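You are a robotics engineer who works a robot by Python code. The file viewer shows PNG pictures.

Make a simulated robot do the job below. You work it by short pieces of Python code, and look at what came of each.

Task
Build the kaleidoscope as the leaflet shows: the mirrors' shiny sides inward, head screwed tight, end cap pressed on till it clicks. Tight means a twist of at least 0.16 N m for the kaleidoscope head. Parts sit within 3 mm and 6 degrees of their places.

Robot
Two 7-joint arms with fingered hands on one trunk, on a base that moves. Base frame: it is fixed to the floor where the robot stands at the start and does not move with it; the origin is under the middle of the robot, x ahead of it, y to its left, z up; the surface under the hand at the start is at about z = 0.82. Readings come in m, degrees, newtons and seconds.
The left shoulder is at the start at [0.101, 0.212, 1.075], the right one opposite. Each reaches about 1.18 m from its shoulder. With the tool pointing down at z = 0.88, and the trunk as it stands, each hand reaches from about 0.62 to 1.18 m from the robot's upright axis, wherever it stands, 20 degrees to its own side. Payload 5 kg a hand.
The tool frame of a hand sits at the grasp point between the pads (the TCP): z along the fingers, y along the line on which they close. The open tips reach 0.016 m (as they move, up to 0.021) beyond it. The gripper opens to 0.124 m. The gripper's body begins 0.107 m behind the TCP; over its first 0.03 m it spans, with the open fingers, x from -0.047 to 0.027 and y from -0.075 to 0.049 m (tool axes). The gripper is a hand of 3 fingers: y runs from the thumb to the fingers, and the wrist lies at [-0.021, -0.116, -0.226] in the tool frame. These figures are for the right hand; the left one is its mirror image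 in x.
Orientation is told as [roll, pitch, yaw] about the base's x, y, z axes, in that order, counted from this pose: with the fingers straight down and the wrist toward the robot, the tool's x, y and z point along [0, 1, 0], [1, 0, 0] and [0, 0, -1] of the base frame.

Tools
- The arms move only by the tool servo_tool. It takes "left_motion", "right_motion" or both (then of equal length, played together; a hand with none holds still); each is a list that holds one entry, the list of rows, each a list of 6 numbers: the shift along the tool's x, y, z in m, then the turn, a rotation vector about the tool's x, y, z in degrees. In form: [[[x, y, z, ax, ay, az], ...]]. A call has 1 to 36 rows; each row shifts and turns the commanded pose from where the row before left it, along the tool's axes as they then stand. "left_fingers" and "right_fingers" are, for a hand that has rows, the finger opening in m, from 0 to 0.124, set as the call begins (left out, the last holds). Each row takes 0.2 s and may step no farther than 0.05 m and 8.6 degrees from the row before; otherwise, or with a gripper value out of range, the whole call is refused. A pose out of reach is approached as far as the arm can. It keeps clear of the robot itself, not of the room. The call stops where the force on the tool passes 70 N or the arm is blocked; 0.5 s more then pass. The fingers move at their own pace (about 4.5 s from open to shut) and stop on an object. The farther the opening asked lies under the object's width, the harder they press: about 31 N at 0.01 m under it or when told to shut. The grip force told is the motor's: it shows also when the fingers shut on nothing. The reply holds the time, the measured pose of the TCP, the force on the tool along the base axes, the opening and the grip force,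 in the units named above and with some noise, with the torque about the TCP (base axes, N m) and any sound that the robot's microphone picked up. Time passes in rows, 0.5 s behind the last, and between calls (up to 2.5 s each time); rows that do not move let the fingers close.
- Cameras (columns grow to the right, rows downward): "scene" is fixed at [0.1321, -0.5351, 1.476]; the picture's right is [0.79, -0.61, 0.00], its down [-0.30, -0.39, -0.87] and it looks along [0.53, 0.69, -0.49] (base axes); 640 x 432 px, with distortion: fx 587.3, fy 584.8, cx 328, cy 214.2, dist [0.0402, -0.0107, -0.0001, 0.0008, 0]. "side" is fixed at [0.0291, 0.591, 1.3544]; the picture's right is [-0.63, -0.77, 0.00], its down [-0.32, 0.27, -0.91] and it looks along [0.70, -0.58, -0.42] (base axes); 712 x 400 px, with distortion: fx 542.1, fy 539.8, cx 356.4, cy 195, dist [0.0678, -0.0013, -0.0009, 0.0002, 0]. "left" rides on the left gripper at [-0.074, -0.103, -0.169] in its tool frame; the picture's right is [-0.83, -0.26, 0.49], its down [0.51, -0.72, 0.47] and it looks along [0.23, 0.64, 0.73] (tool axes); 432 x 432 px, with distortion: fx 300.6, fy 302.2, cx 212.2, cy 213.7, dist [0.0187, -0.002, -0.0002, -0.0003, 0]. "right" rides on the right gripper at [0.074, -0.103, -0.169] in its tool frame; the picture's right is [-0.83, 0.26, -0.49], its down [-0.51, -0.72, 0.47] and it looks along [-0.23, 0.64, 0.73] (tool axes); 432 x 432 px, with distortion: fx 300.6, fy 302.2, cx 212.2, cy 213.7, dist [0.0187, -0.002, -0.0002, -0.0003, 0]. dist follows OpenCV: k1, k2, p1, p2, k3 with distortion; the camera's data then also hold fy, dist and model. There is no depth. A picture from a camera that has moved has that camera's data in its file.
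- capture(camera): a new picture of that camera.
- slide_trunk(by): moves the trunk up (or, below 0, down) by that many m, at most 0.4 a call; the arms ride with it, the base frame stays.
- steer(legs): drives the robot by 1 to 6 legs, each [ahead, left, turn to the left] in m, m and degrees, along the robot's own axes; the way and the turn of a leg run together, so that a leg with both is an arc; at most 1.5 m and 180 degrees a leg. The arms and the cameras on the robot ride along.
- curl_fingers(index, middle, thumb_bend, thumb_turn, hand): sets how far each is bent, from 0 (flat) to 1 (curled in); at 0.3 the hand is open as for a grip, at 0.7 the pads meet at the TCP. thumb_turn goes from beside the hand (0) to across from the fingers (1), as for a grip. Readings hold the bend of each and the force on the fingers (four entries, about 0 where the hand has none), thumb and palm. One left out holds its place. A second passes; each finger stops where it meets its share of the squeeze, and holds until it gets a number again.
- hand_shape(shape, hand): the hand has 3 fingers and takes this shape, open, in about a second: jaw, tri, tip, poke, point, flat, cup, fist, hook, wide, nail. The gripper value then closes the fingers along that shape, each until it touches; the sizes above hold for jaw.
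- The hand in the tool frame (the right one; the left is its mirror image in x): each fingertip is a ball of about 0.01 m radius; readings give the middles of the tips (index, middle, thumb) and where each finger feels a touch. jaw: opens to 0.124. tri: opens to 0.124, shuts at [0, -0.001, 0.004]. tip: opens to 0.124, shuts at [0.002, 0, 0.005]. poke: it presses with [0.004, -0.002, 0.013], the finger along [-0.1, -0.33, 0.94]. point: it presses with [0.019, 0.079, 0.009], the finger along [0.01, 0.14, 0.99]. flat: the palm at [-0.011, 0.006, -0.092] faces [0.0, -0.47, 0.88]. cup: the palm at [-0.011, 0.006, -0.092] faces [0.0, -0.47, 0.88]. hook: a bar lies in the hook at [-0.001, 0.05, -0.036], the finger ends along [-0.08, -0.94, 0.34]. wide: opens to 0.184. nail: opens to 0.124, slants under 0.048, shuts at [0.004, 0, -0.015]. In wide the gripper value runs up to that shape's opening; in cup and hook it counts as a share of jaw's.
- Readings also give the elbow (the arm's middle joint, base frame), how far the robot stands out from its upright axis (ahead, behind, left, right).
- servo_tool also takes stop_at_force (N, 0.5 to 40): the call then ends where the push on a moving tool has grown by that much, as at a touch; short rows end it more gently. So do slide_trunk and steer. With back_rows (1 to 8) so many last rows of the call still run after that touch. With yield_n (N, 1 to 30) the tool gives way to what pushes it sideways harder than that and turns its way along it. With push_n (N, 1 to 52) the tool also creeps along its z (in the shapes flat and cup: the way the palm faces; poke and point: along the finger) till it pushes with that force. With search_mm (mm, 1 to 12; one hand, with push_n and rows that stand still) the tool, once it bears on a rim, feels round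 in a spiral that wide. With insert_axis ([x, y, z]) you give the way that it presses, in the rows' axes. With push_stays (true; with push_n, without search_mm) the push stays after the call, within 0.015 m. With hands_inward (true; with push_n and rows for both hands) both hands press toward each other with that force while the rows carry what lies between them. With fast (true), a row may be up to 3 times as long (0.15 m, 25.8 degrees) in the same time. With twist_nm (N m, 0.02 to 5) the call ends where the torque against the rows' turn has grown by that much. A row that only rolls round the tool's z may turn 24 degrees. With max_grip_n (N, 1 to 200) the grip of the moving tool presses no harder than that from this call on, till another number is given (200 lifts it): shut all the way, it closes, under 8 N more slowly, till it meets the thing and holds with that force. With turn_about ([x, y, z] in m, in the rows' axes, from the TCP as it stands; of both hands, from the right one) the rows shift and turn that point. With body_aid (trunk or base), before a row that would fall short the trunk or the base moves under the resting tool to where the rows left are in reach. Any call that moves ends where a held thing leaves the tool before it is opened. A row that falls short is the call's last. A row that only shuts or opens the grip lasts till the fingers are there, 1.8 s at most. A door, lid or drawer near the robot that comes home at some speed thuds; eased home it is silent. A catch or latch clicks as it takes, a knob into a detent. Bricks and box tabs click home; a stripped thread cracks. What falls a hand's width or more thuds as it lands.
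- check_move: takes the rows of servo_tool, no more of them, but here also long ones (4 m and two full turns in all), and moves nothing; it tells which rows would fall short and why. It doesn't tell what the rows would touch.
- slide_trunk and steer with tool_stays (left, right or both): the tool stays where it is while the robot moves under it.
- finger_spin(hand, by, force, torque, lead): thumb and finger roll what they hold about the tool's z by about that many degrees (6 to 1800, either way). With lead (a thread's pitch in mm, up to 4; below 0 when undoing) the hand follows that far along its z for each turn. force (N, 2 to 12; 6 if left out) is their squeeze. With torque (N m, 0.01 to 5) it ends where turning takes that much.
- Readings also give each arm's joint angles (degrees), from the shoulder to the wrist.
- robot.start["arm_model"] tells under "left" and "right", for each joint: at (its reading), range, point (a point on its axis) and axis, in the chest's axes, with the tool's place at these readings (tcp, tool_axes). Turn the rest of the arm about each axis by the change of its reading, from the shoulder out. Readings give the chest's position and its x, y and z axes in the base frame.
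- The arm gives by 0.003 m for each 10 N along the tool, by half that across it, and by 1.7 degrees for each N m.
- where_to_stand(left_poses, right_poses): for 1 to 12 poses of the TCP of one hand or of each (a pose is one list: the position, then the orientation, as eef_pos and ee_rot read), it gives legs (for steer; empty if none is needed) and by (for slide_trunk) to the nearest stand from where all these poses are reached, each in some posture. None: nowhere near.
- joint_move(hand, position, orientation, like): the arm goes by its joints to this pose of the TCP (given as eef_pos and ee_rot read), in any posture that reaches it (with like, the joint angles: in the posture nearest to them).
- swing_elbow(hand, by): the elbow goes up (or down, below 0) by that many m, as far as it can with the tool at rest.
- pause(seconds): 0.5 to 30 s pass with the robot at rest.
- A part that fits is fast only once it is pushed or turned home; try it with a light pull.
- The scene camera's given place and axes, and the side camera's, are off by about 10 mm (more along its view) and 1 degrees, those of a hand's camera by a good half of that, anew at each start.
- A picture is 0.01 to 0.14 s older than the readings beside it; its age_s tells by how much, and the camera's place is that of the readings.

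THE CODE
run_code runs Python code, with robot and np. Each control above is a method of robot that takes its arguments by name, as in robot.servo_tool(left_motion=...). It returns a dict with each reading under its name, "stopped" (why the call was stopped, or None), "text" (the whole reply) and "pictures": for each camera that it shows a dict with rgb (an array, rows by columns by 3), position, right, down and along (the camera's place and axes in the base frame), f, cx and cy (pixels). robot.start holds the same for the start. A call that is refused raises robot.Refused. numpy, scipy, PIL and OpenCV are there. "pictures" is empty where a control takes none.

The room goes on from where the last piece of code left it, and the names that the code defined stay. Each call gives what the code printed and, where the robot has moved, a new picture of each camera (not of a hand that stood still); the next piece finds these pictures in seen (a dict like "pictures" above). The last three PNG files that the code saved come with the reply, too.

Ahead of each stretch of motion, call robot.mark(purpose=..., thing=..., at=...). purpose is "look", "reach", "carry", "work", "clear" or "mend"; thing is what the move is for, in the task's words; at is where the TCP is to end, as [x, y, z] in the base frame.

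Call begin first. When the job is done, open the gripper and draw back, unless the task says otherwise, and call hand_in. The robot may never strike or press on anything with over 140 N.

Request:
begin()

```text
The code runs in /workdir/runs/start0.
t: 0.0
left_eef_pos: [0.7021, 0.3655, 1.1508]
left_ee_rot: [0.0, 0.1, 0.0]
left_contact_force: [0.9, -0.6, 0.4]
left_ft_torque: [0.03, 0.01, -0.01]
left_finger_gap: 0.1237
left_grasp_force: 0.0
left_shape: jaw
left_bend: [0.3, 0.3, 0.3, 0.97]
left_finger forces: [0.0, 0.0, 0.2, 0.1, 0.0, 0.0]
left_fingertips: [[-0.0093, 0.0712, 0.0039], [0.0169, 0.0705, 0.0052], [0.0001, -0.0725, 0.0017]]
left_joint angles: [110.3, 52.0, -24.4, 108.6, 65.3, -115.2, 32.9]
left_elbow: [0.4051, 0.5814, 1.0218]
right_eef_pos: [0.6217, -0.308, 1.153]
right_ee_rot: [0.1, 0.1, 0.0]
right_contact_force: [0.1, -0.2, 0.7]
right_ft_torque: [0.0, -0.02, 0.01]
right_finger_gap: 0.1237
right_grasp_force: 0.1
right_shape: jaw
right_bend: [0.3, 0.3, 0.3, 0.97]
right_finger forces: [0.0, 0.0, 0.1, 0.0, 0.1, 0.0]
right_fingertips: [[0.0089, 0.0711, 0.004], [-0.0158, 0.0728, 0.0047], [0.0003, -0.0722, 0.0024]]
right_joint angles: [116.1, 57.4, -31.1, 120.8, -103.5, 115.0, -132.3]
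right_elbow: [0.3758, -0.6039, 1.0534]
trunk travel left (down, up): [-0.264, 0.3]
robot x, y, heading: [-0.0006, -0.0012, -0.2]
stands out: [0.797, 0.299, 0.676, 0.702]
chest position: [0.0867, 0.0005, 1.0864]
chest axes: [[0.8018, 0.0, -0.5976], [0.0, 1.0, 0.0], [0.5976, 0.0, 0.8018]]
at 0 s; pictures: scene, right, left, side
```

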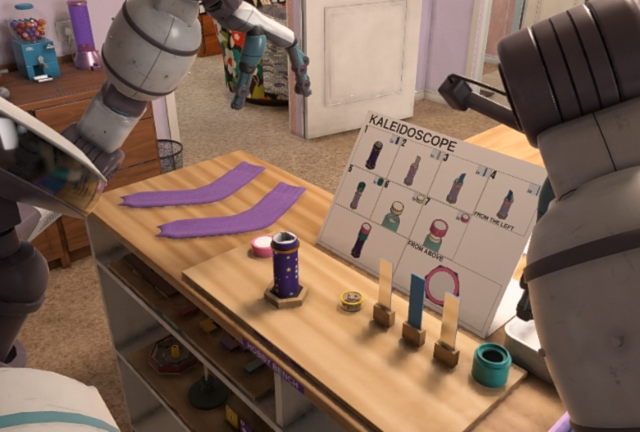

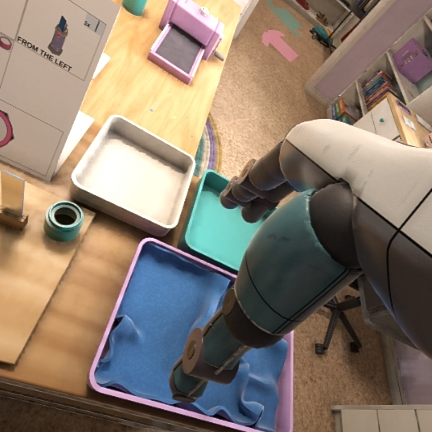

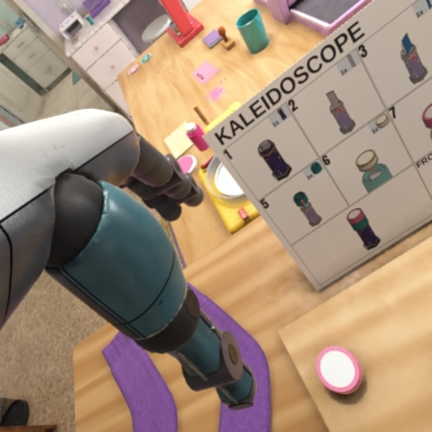

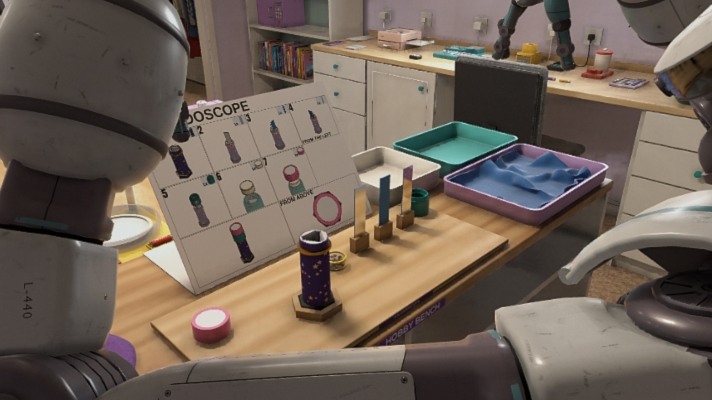

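```python
import numpy as np, cv2
from PIL import Image
print(robot.start.keys())
P=robot.start['pictures']
for k,v in P.items():
    print(k,{a:(b if a!='rgb' else b.shape) for a,b in v.items()})
print(robot.start['arm_model'])
def crop(p,box,s,name):
    im=Image.fromarray(p['rgb'] if isinstance(p,dict) else p).crop(box)
    im=im.resize((int(im.width*s),int(im.height*s)),Image.LANCZOS); im.save(name)
crop(P['scene'],(310,100,560,340),4,'a.png')
crop(P['left'],(200,0,432,300),4,'b.png')
crop(P['side'],(140,70,450,340),4,'c.png')
```

```text
dict_keys(['stopped', 'text', 't', 'left_eef_pos', 'left_ee_rot', 'left_contact_force', 'left_ft_torque', 'left_finger_gap', 'left_grasp_force', 'left_shape', 'left_bend', 'left_finger forces', 'left_fingertips', 'left_joint angles', 'left_elbow', 'right_eef_pos', 'right_ee_rot', 'right_contact_force', 'right_ft_torque', 'right_finger_gap', 'right_grasp_force', 'right_shape', 'right_bend', 'right_finger forces', 'right_fingertips', 'right_joint angles', 'right_elbow', 'trunk travel left (down, up)', 'robot x, y, heading', 'stands out', 'chest position', 'chest axes', 'pictures', 'arm_model'])
scene {'position': array([ 0.1321, -0.5351,  1.476 ]), 'right': array([ 0.7901, -0.613 ,  0.    ]), 'down': array([-0.3012, -0.3882, -0.871 ]), 'along': array([ 0.5339,  0.6881, -0.4913]), 'f': 587.3, 'cx': 328.0, 'cy': 214.2, 'fy': 584.8, 'dist': array([ 0.0402, -0.0107, -0.0001,  0.0008,  0.    ]), 'model': 'radial', 'age_s': 0.044, 'rgb': (432, 640, 3)}
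right {'position': array([ 0.5173, -0.2323,  1.3204]), 'right': array([ 0.2614, -0.8292,  0.4941]), 'down': array([-0.7216, -0.5079, -0.4705]), 'along': array([ 0.6411, -0.2336, -0.731 ]), 'f': 300.6, 'cx': 212.2, 'cy': 213.7, 'fy': 302.2, 'dist': array([ 0.0187, -0.002 , -0.0002, -0.0003,  0.    ]), 'model': 'radial', 'age_s': 0.024, 'rgb': (432, 432, 3)}
left {'position': array([0.5964, 0.2903, 1.3191]), 'right': array([-0.263 , -0.8308, -0.4904]), 'down': array([-0.7222,  0.5066, -0.4709]), 'along': array([ 0.6397,  0.2303, -0.7333]), 'f': 300.6, 'cx': 212.2, 'cy': 213.7, 'fy': 302.2, 'dist': array([ 0.0187, -0.002 , -0.0002, -0.0003,  0.    ]), 'model': 'radial', 'age_s': 0.047, 'rgb': (432, 432, 3)}
side {'position': array([0.0291, 0.591 , 1.3544]), 'right': array([-0.6341, -0.7733,  0.    ]), 'down': array([-0.3233,  0.2651, -0.9084]), 'along': array([ 0.7025, -0.576 , -0.418 ]), 'f': 542.1, 'cx': 356.4, 'cy': 195.0, 'fy': 539.8, 'dist': array([ 0.0678, -0.0013, -0.0009,  0.0002,  0.    ]), 'model': 'radial', 'age_s': 0.019, 'rgb': (400, 712, 3)}
{'left': {'at': [110.31, 51.99, -24.36, 108.57, 65.26, -115.17, 32.9], 'range': [[-66.0, 170.0], [-23.0, 147.0], [-147.0, 147.0], [2.0, 144.0], [-164.0, 164.0], [-115.0, 115.0], [-172.0, 172.0]], 'point': [[0.02, 0.1279, 0.0], [0.02, 0.2117, 0.0], [0.1029, 0.3248, 0.0307], [0.2959, 0.5795, 0.137], [0.2879, 0.5339, 0.2753], [0.2294, 0.3863, 0.5301], [0.2822, 0.3863, 0.5147]], 'axis': [[0.0, -1.0, 0.0], [-0.3472, 0.0, 0.9378], [-0.5776, -0.7879, -0.2138], [0.8163, -0.561, -0.1377], [0.1948, 0.4917, -0.8487], [-0.1524, -0.8396, -0.5214], [-0.9598, -0.0001, 0.2807]], 'slides': [False, False, False, False, False, False, False], 'tcp': [0.457, 0.365, 0.4185], 'tool_axes': [[-0.0001, 1.0, 0.0], [0.8018, 0.0001, 0.5976], [0.5976,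 0.0, -0.8018]]}, 'right': {'at': [116.06, 57.44, -31.12, 120.82, -103.51, 115.0, -132.28], 'range': [[-66.0, 170.0], [-23.0, 147.0], [-147.0, 147.0], [2.0, 144.0], [-164.0, 164.0], [-115.0, 115.0], [-172.0, 172.0]], 'point': [[0.02, -0.128, 0.0], [0.02, -0.2117, 0.0], [0.0894, -0.3327, 0.0339], [0.2519, -0.6049, 0.1476], [0.2339, -0.531, 0.272], [0.1635, -0.3296, 0.4833], [0.2163, -0.3297, 0.4679]], 'axis': [[0.0, -1.0, 0.0], [0.4392, 0.0, -0.8984], [0.4835, -0.8428, 0.2364], [-0.8752, -0.4608, 0.1474], [-0.2346, 0.6707, 0.7037], [-0.2069, 0.6729, -0.7102], [0.96, -0.0004, -0.2801]], 'slides': [False, False, False, False, False, False, False], 'tcp': [0.3912, -0.3084, 0.3718], 'tool_axes': [[0.0005, 1.0, 0.0], [0.8014, -0.0003, 0.5981], [0.5981, -0.0003, -0.8014]]}}
at 0 s; pictures: a.png, b.png, c.png
```

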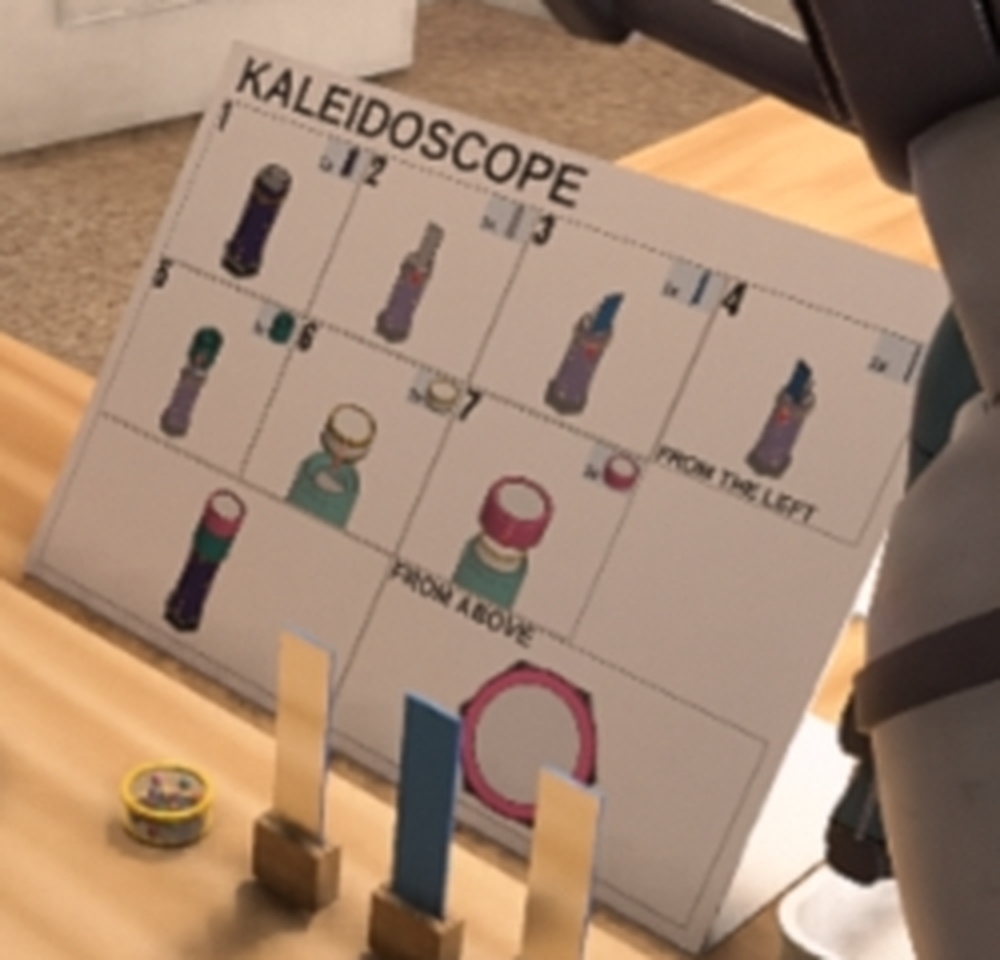

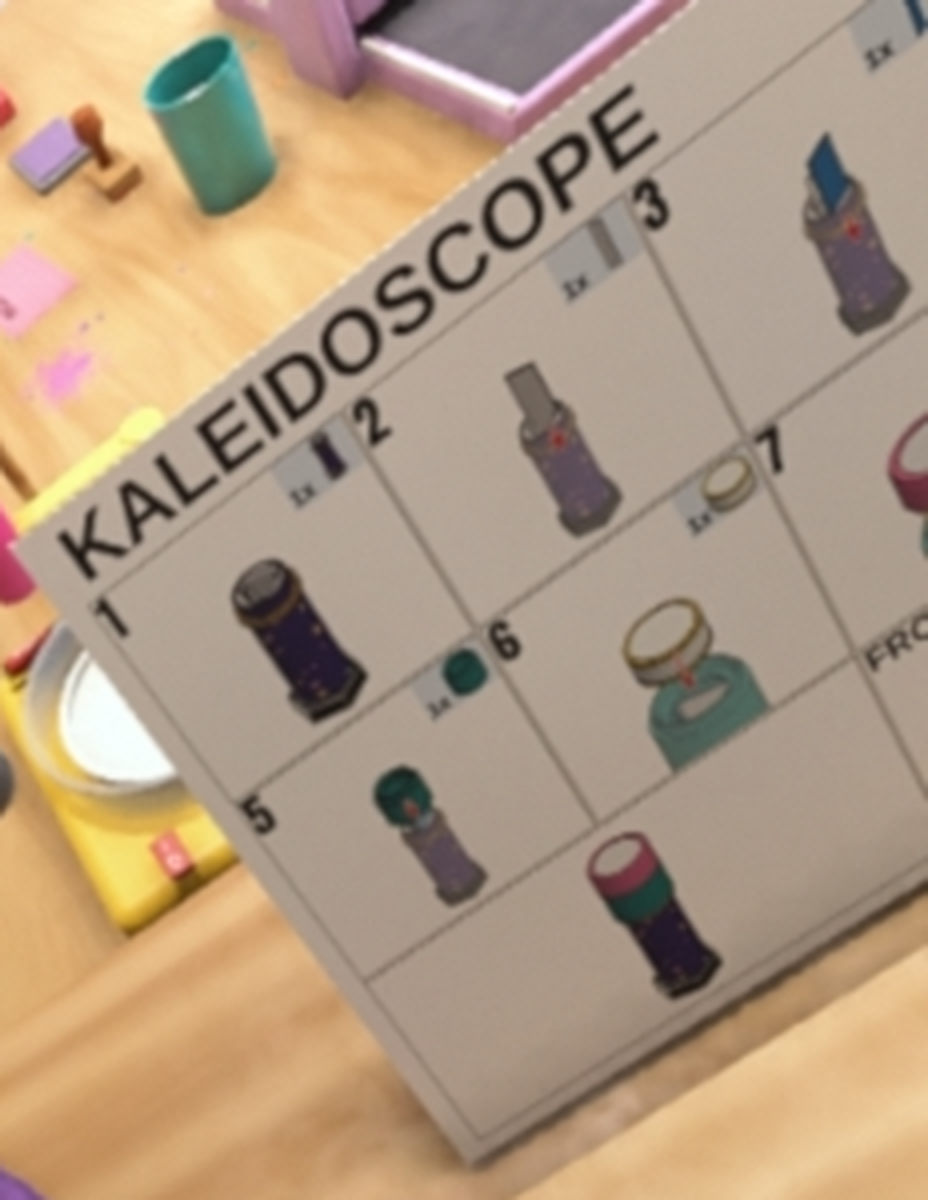

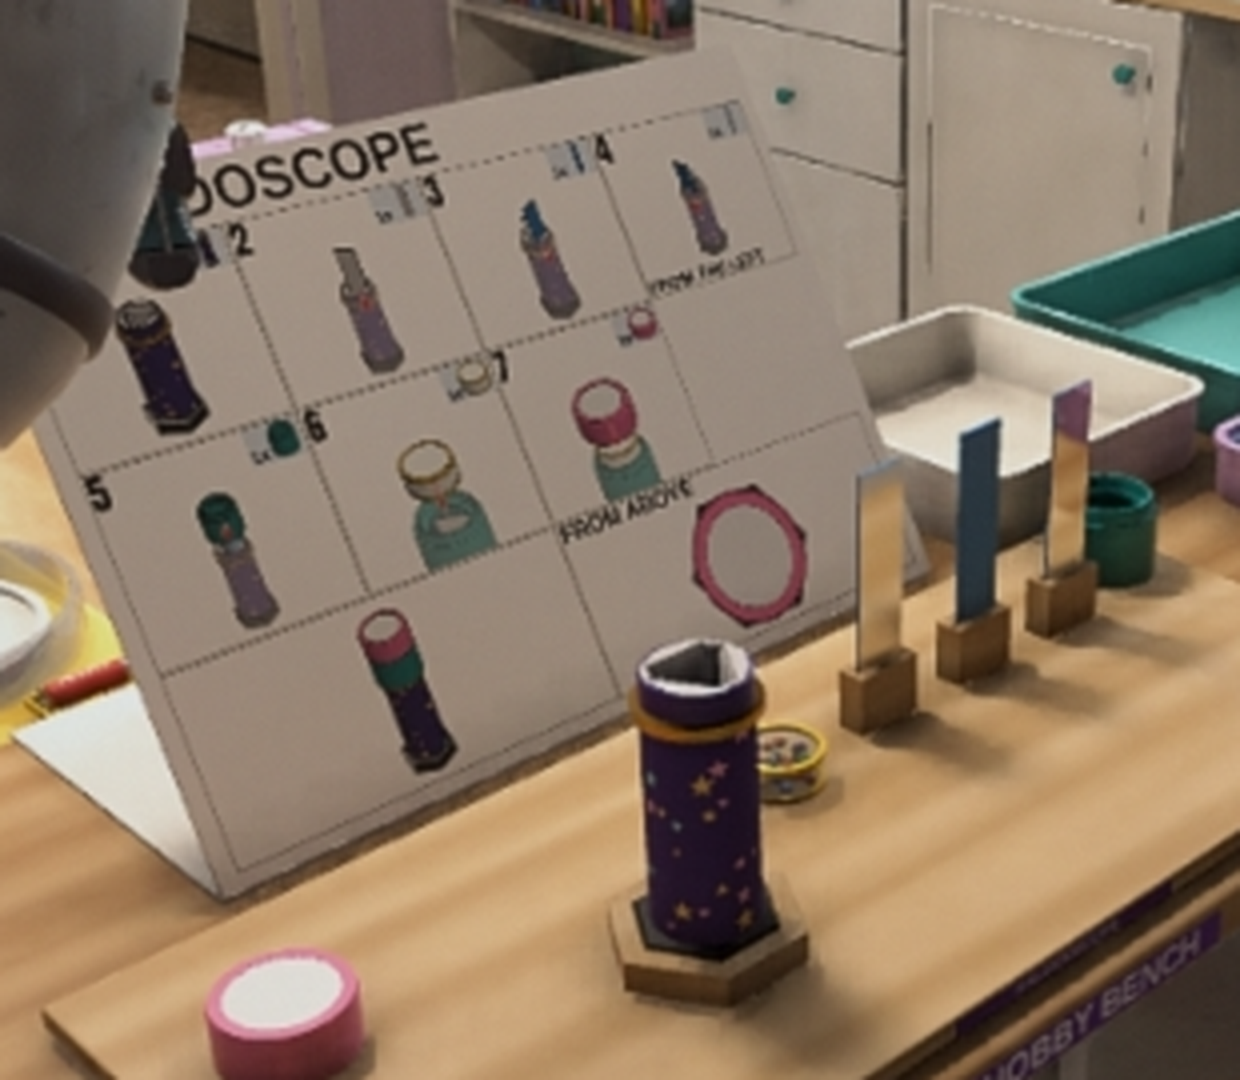

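```python
def cap(cam,n=6):
    acc=None
    for i in range(n):
        r=robot.capture(camera=cam)
        p=r['pictures'][cam]
        a=p['rgb'].astype(float)
        acc=a if acc is None else acc+a
    p=dict(p); p['rgb']=np.clip(acc/n+0.5,0,255).astype(np.uint8); p['f32']=acc/n
    p['t']=r.get('t')
    return p
S0=cap('scene'); D0=cap('side')
print(S0['t'],D0['t'])
def crop(p,box,s,name,grid=0,gamma=1.0):
    a=p['rgb'] if isinstance(p,dict) else p
    a=a[box[1]:box[3],box[0]:box[2]]
    if gamma!=1: a=(255*(a/255.)**gamma).astype(np.uint8)
    b=cv2.resize(a,None,fx=s,fy=s,interpolation=cv2.INTER_CUBIC)
    b=np.ascontiguousarray(b)
    if grid:
        for x in range((box[0]//grid+1)*grid,box[2],grid):
            X=int((x-box[0]+0.5)*s); cv2.line(b,(X,0),(X,8),(0,255,0),1); cv2.putText(b,str(x),(X-12,20),0,0.4,(0,255,0),1)
            for y in range((box[1]//grid+1)*grid,box[3],grid):
                Y=int((y-box[1]+0.5)*s); cv2.circle(b,(X,Y),1,(0,255,0),-1)
        for y in range((box[1]//grid+1)*grid,box[3],grid):
            Y=int((y-box[1]+0.5)*s); cv2.line(b,(0,Y),(8,Y),(0,255,0),1); cv2.putText(b,str(y),(10,Y+4),0,0.4,(0,255,0),1)
    Image.fromarray(b).save(name)
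crop(S0,(240,220,370,320),9,'a.png',10)
crop(S0,(360,245,530,395),7,'b.png',10)
crop(D0,(280,220,360,330),10,'c.png',10)
```

```text
None None
at 0 s; pictures: a.png, b.png, c.png
```

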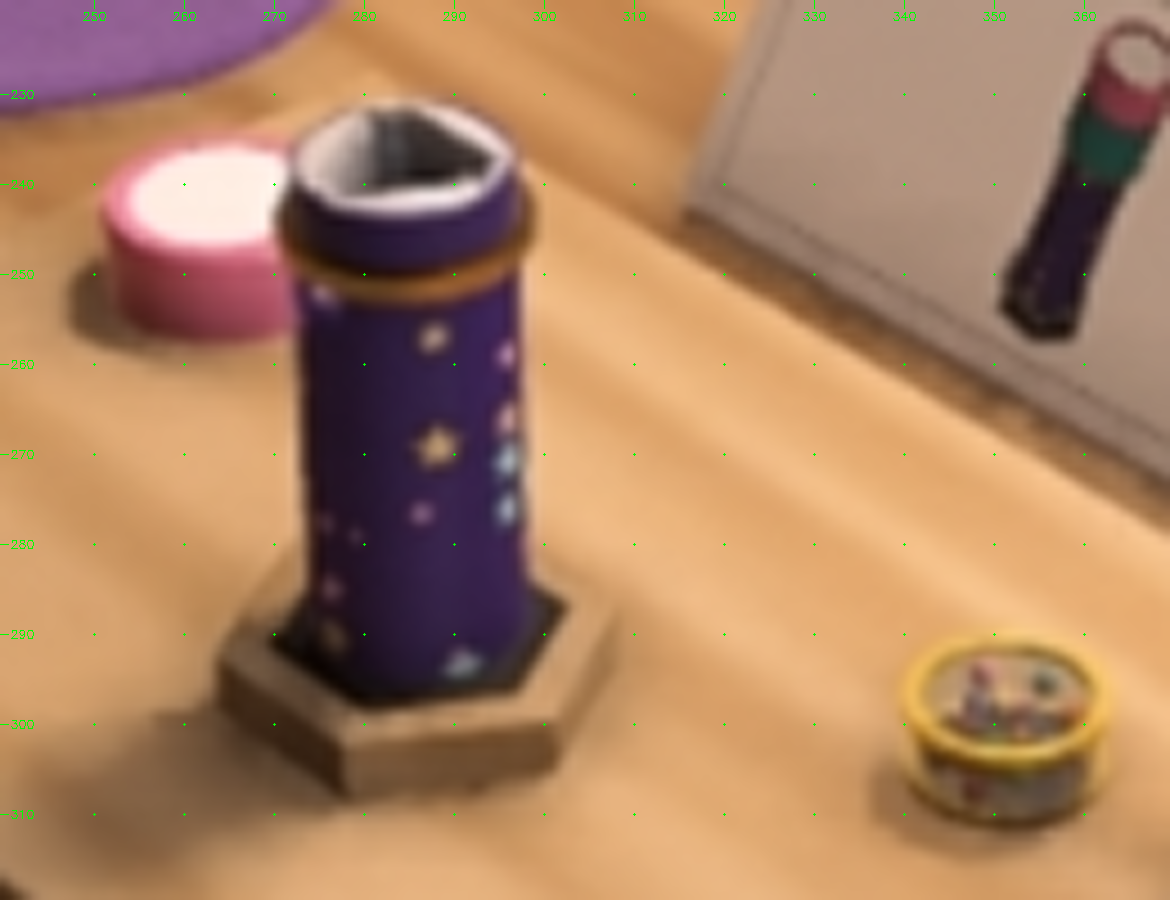

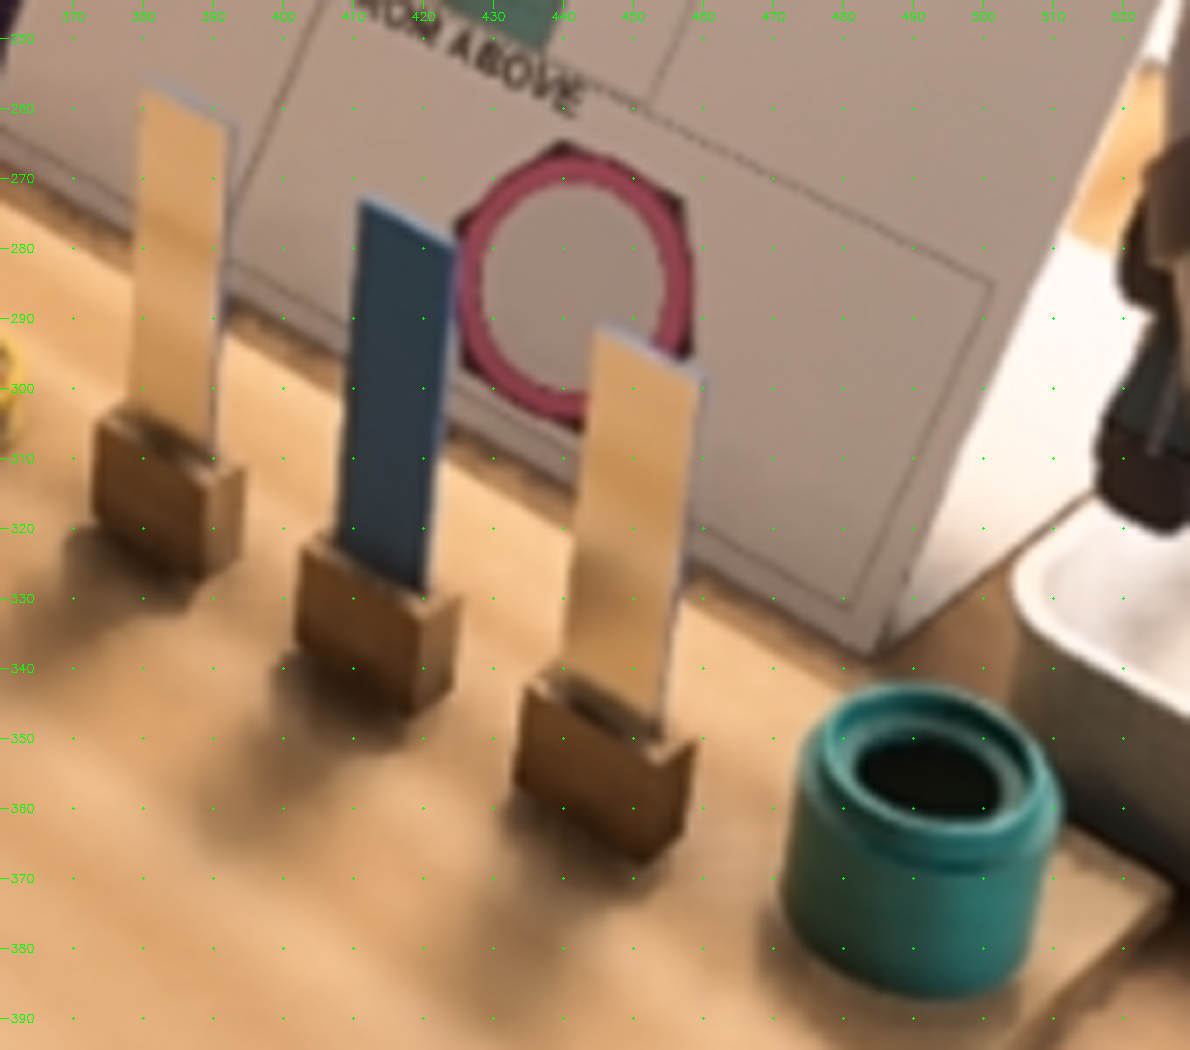

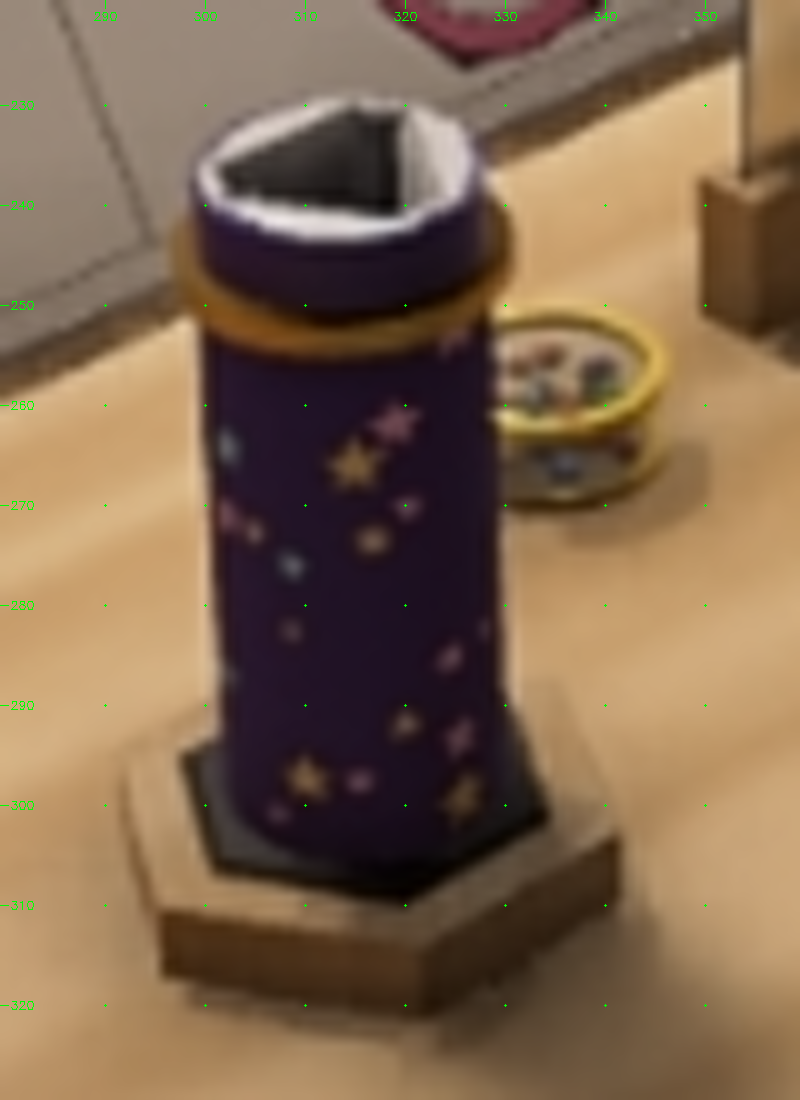

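```python
R0=cap('right'); L0=cap('left')
crop(D0,(340,155,440,260),10,'a.png',10)
crop(R0,(0,160,110,260),10,'b.png',10)
crop(D0,(140,270,260,370),8,'c.png',10)
```

```text
at 0 s; pictures: a.png, b.png, c.png
```

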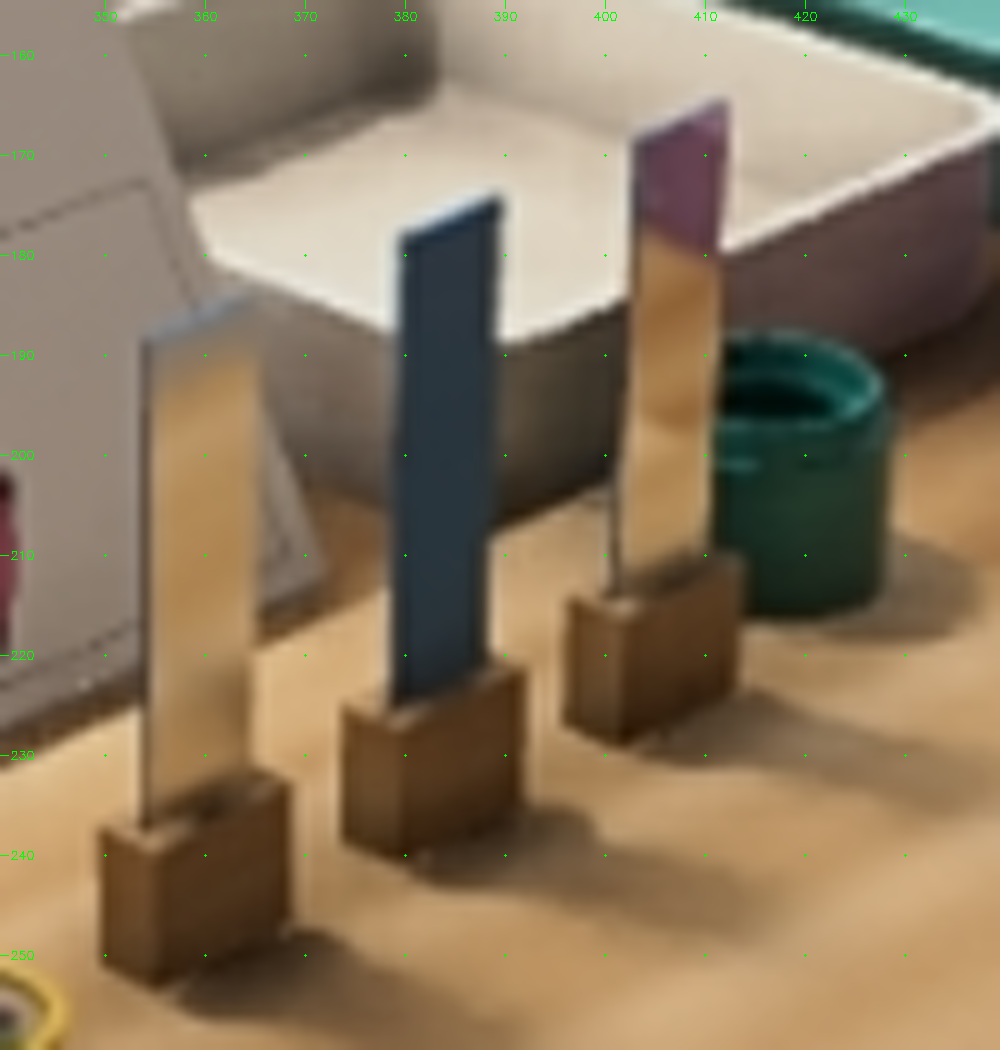

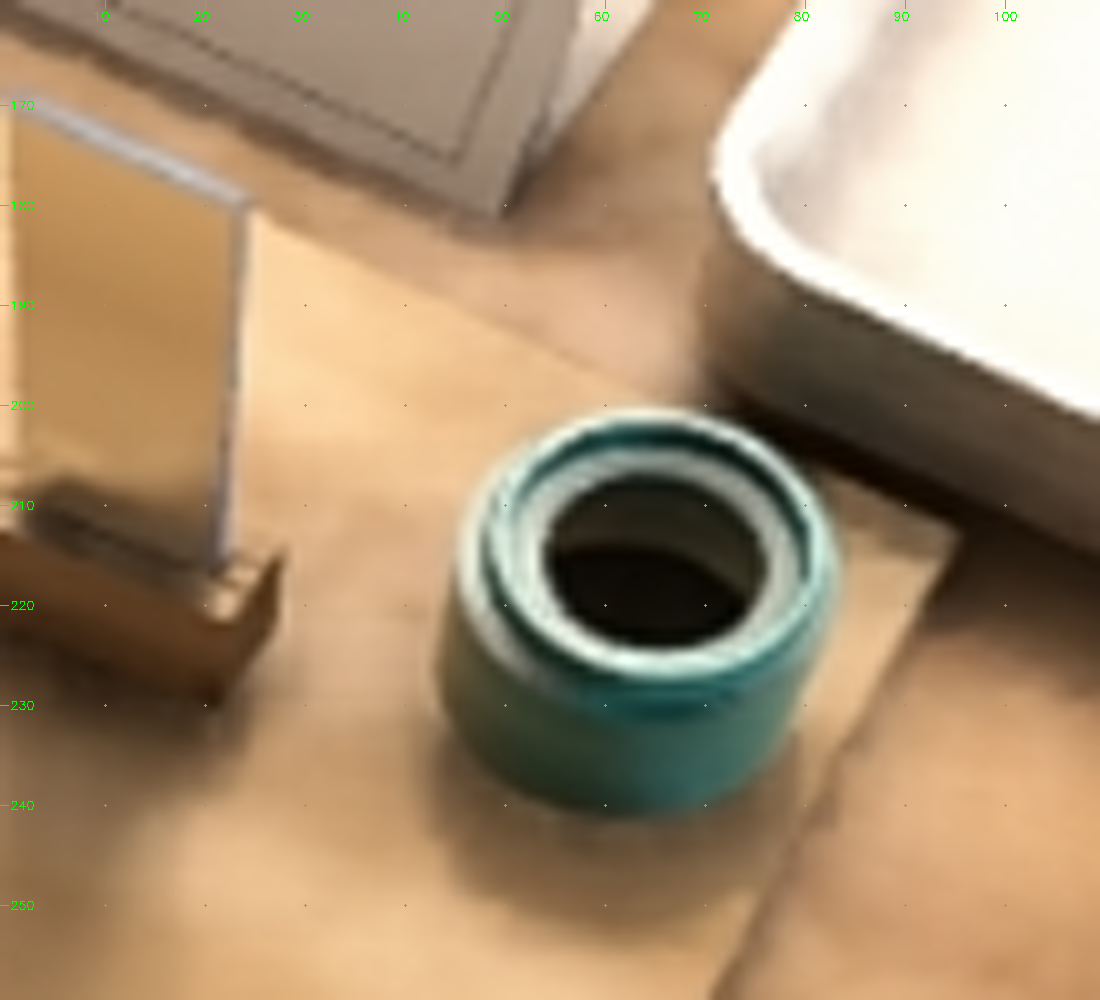

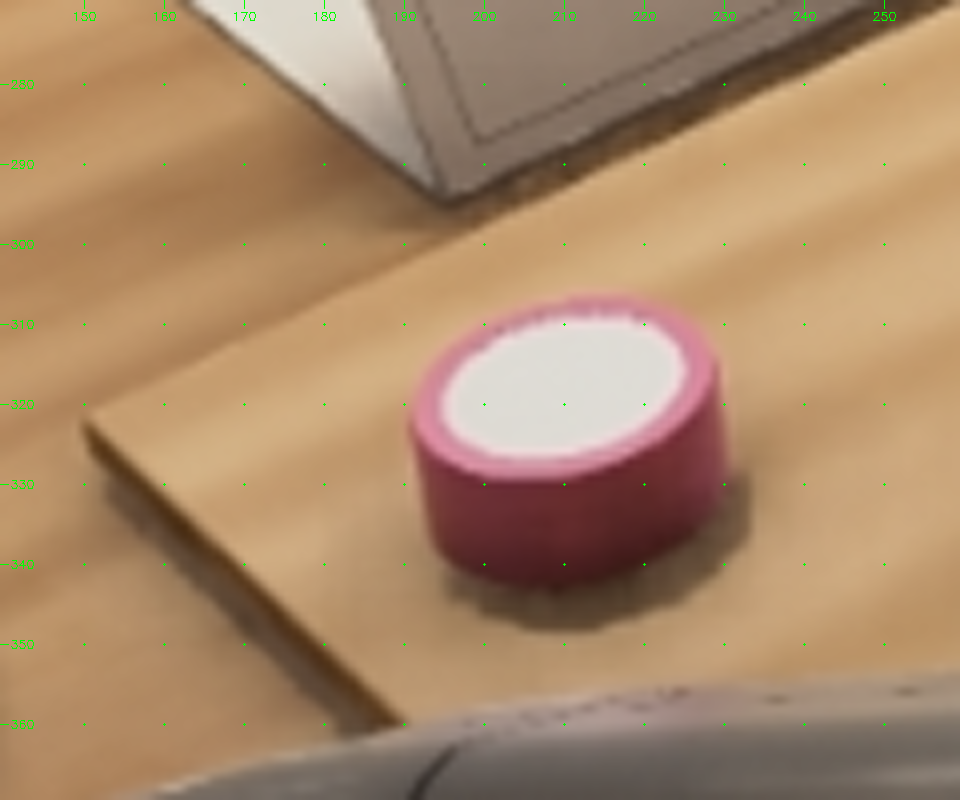

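```python
from scipy.spatial.transform import Rotation as Rot
from scipy.optimize import least_squares
np.set_printoptions(precision=4,suppress=True,linewidth=150)
def Kof(p): return np.array([[p['f'],0,p['cx']],[0,p['fy'],p['cy']],[0,0,1]])
def Rof(p):
    R=np.stack([p['right'],p['down'],p['along']],1); U,_,Vt=np.linalg.svd(R); return U@Vt
def ray(p,uv):
    x=cv2.undistortPoints(np.array([[uv]],float),Kof(p),np.array(p['dist']))[0,0]
    d=Rof(p)@np.array([x[0],x[1],1]); return np.array(p['position']),d/np.linalg.norm(d)
def proj(p,X):
    X=np.atleast_2d(X).astype(float); Y=(X-p['position'])@Rof(p)
    x=Y[:,0]/Y[:,2]; y=Y[:,1]/Y[:,2]; k1,k2,p1,p2,k3=p['dist']; r2=x*x+y*y
    f=1+k1*r2+k2*r2*r2+k3*r2**3
    xd=x*f+2*p1*x*y+p2*(r2+2*x*x); yd=y*f+p1*(r2+2*y*y)+2*p2*x*y
    return np.stack([p['f']*xd+p['cx'],p['fy']*yd+p['cy']],1)
def tri(*obs):
    A=np.zeros((3,3));b=np.zeros(3);rs=[]
    for p,uv in obs:
        o,d=ray(p,uv);M=np.eye(3)-np.outer(d,d);A+=M;b+=M@o;rs.append((o,M))
    X=np.linalg.solve(A,b); return X,[round(float(np.linalg.norm(M@(X-o))),4) for o,M in rs]
def onz(p,uv,z):
    o,d=ray(p,uv); return o+d*(z-o[2])/d[2]
pts={'tube':[(S0,(284.5,237)),(D0,(313.3,236.2))],
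'cap':[(S0,(264.8,241.2)),(D0,(210,317.7)),(L0,(338.5,369.5))],
'cell':[(S0,(351.3,297)),(D0,(334.5,256.3))],
'head':[(S0,(491.7,353)),(D0,(415.7,192.7)),(R0,(65.3,213.6))],
'm1L':[(S0,(380.3,256.8)),(D0,(353.9,188.5))],
'm1R':[(S0,(392.6,262.5)),(D0,(365,183.7))],
'm2L':[(S0,(411.3,272.6)),(D0,(379.6,178.2))],
'm2R':[(S0,(424.8,279.3)),(D0,(389.7,173.8))],
'm3L':[(S0,(445.3,290.7)),(D0,(402.8,168.6)),(R0,(0.5,169))],
'm3R':[(S0,(460,298)),(D0,(412.3,164.4)),(R0,(24,179.8))],
'boardFL':[(S0,(182,272)),(D0,(149.8,321.8)),(L0,(278.5,329.5))],
'boardFR':[(S0,(527.5,371.5)),(R0,(95.5,213))],
'leafL':[(S0,(316,243)),(D0,(195.3,294.5)),(L0,(317,291))],
'leafR':[(S0,(484,338.3)),(D0,(372,212)),(R0,(49.5,181))],
'leafTL':[(S0,(368.5,110.5)),(L0,(202,136))],
}
for k,o in pts.items(): print(k,*tri(*o))
crop(L0,(260,270,400,410),7,'a.png',10)
crop(S0,(170,100,400,300),5,'b.png',10)
```

```text
tube [0.6072 0.192  0.9542] [0.0112, 0.0112]
cap [0.6589 0.3452 0.8503] [0.0117, 0.0105, 0.0022]
cell [0.6814 0.0976 0.8481] [0.0119, 0.0119]
head [ 0.7432 -0.1581  0.8763] [0.0177, 0.0101, 0.0085]
m1L [0.6939 0.0432 0.9582] [0.0129, 0.0129]
m1R [0.6958 0.0166 0.96  ] [0.0124, 0.0124]
m2L [ 0.6995 -0.0213  0.9595] [0.0121, 0.0121]
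m2R [ 0.7015 -0.0478  0.9608] [0.0119, 0.0119]
m3L [ 0.7106 -0.0852  0.9606] [0.0157, 0.009, 0.0074]
m3R [ 0.7121 -0.1118  0.9623] [0.0155, 0.0088, 0.0073]
boardFL [0.6292 0.4128 0.8555] [0.1463, 0.0534, 0.1035]
boardFR [ 0.8271 -0.1767  0.7837] [0.0065, 0.0065]
leafL [0.7721 0.3218 0.8169] [0.0145, 0.012, 0.0041]
leafR [ 0.8105 -0.0966  0.8253] [0.0171, 0.0094, 0.0083]
leafTL [0.929  0.3441 1.0688] [0.0105, 0.0105]
at 0 s; pictures: a.png, b.png
```

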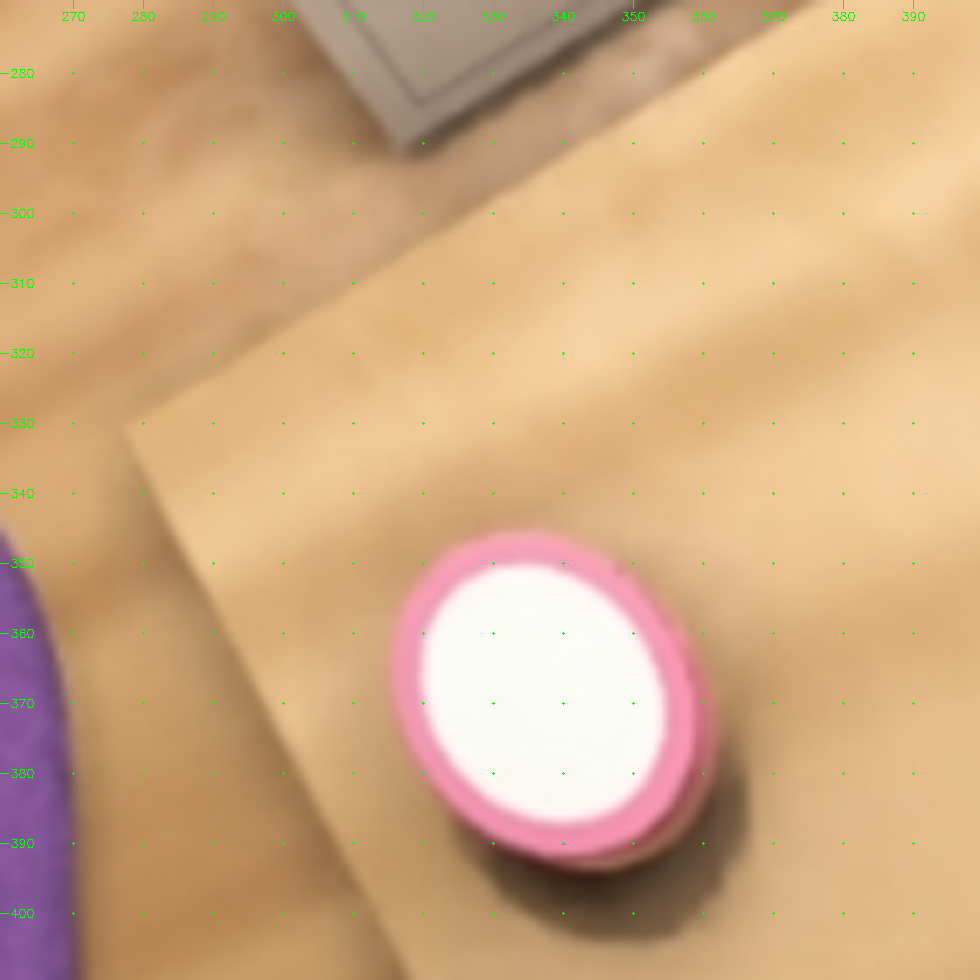

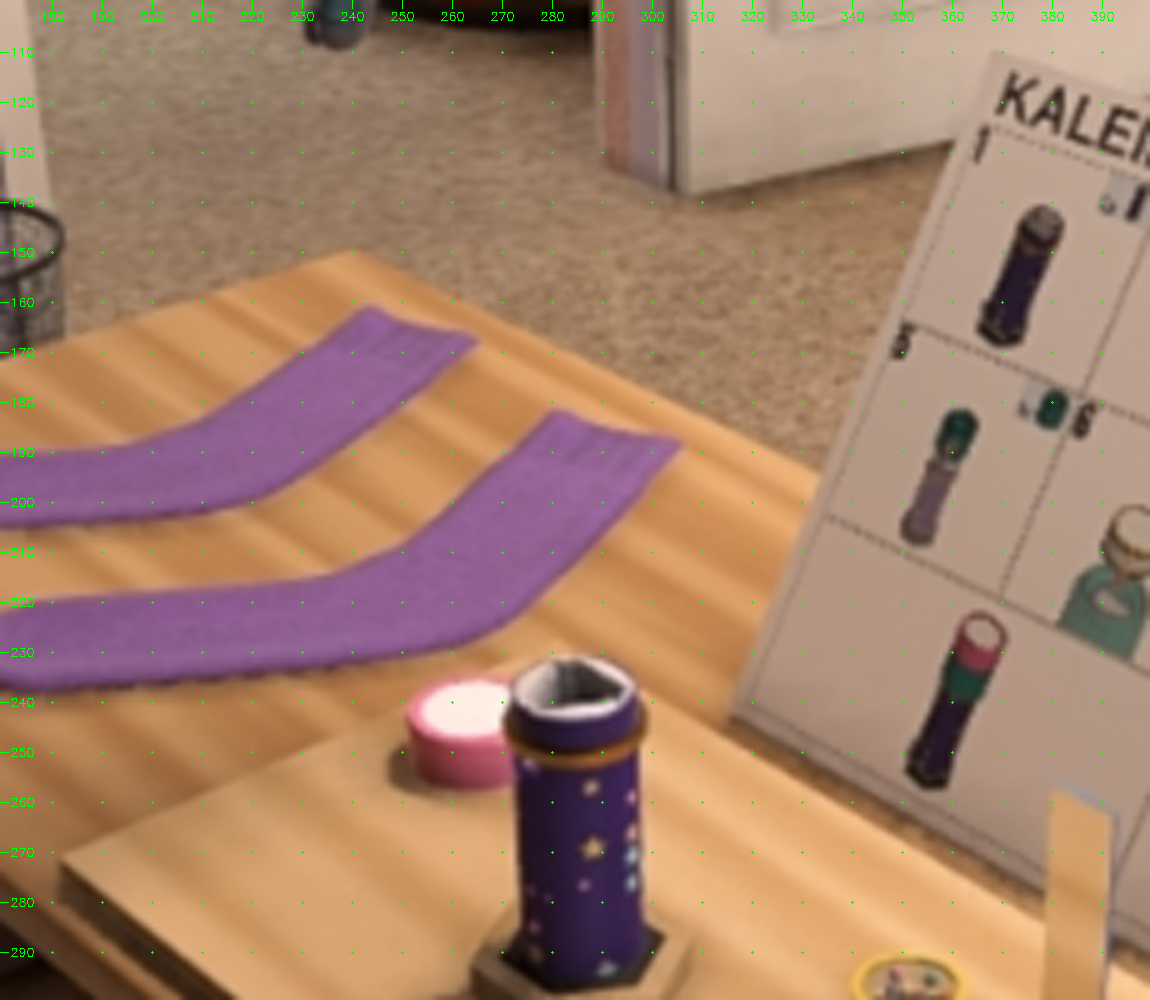

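```python
def rect(p,c,half=0.035,n=560,ex=(0,-1,0),ey=(-1,0,0),gamma=1.0,hy=None):
    hy=hy or half; m=int(n*hy/half)
    u=np.linspace(-half,half,n); v=np.linspace(-hy,hy,m); U,V=np.meshgrid(u,v)
    X=np.array(c)+U.reshape(-1,1)*np.array(ex)+V.reshape(-1,1)*np.array(ey)
    q=proj(p,X).astype(np.float32).reshape(m,n,2)
    a=cv2.remap(p['rgb'],q[...,0],q[...,1],cv2.INTER_CUBIC)
    if gamma!=1: a=(255*(a/255.)**gamma).astype(np.uint8)
    return np.ascontiguousarray(a)
a=rect(S0,onz(S0,(284.5,237),0.954),gamma=0.7); b=rect(D0,onz(D0,(313.3,236.2),0.954),gamma=0.7)
Image.fromarray(np.hstack([a,b])).save('a.png')
crop(L0,(245,80,365,190),10,'b.png')
crop(R0,(0,0,120,90),10,'c.png')
```

```text
at 0 s; pictures: a.png, b.png, c.png
```

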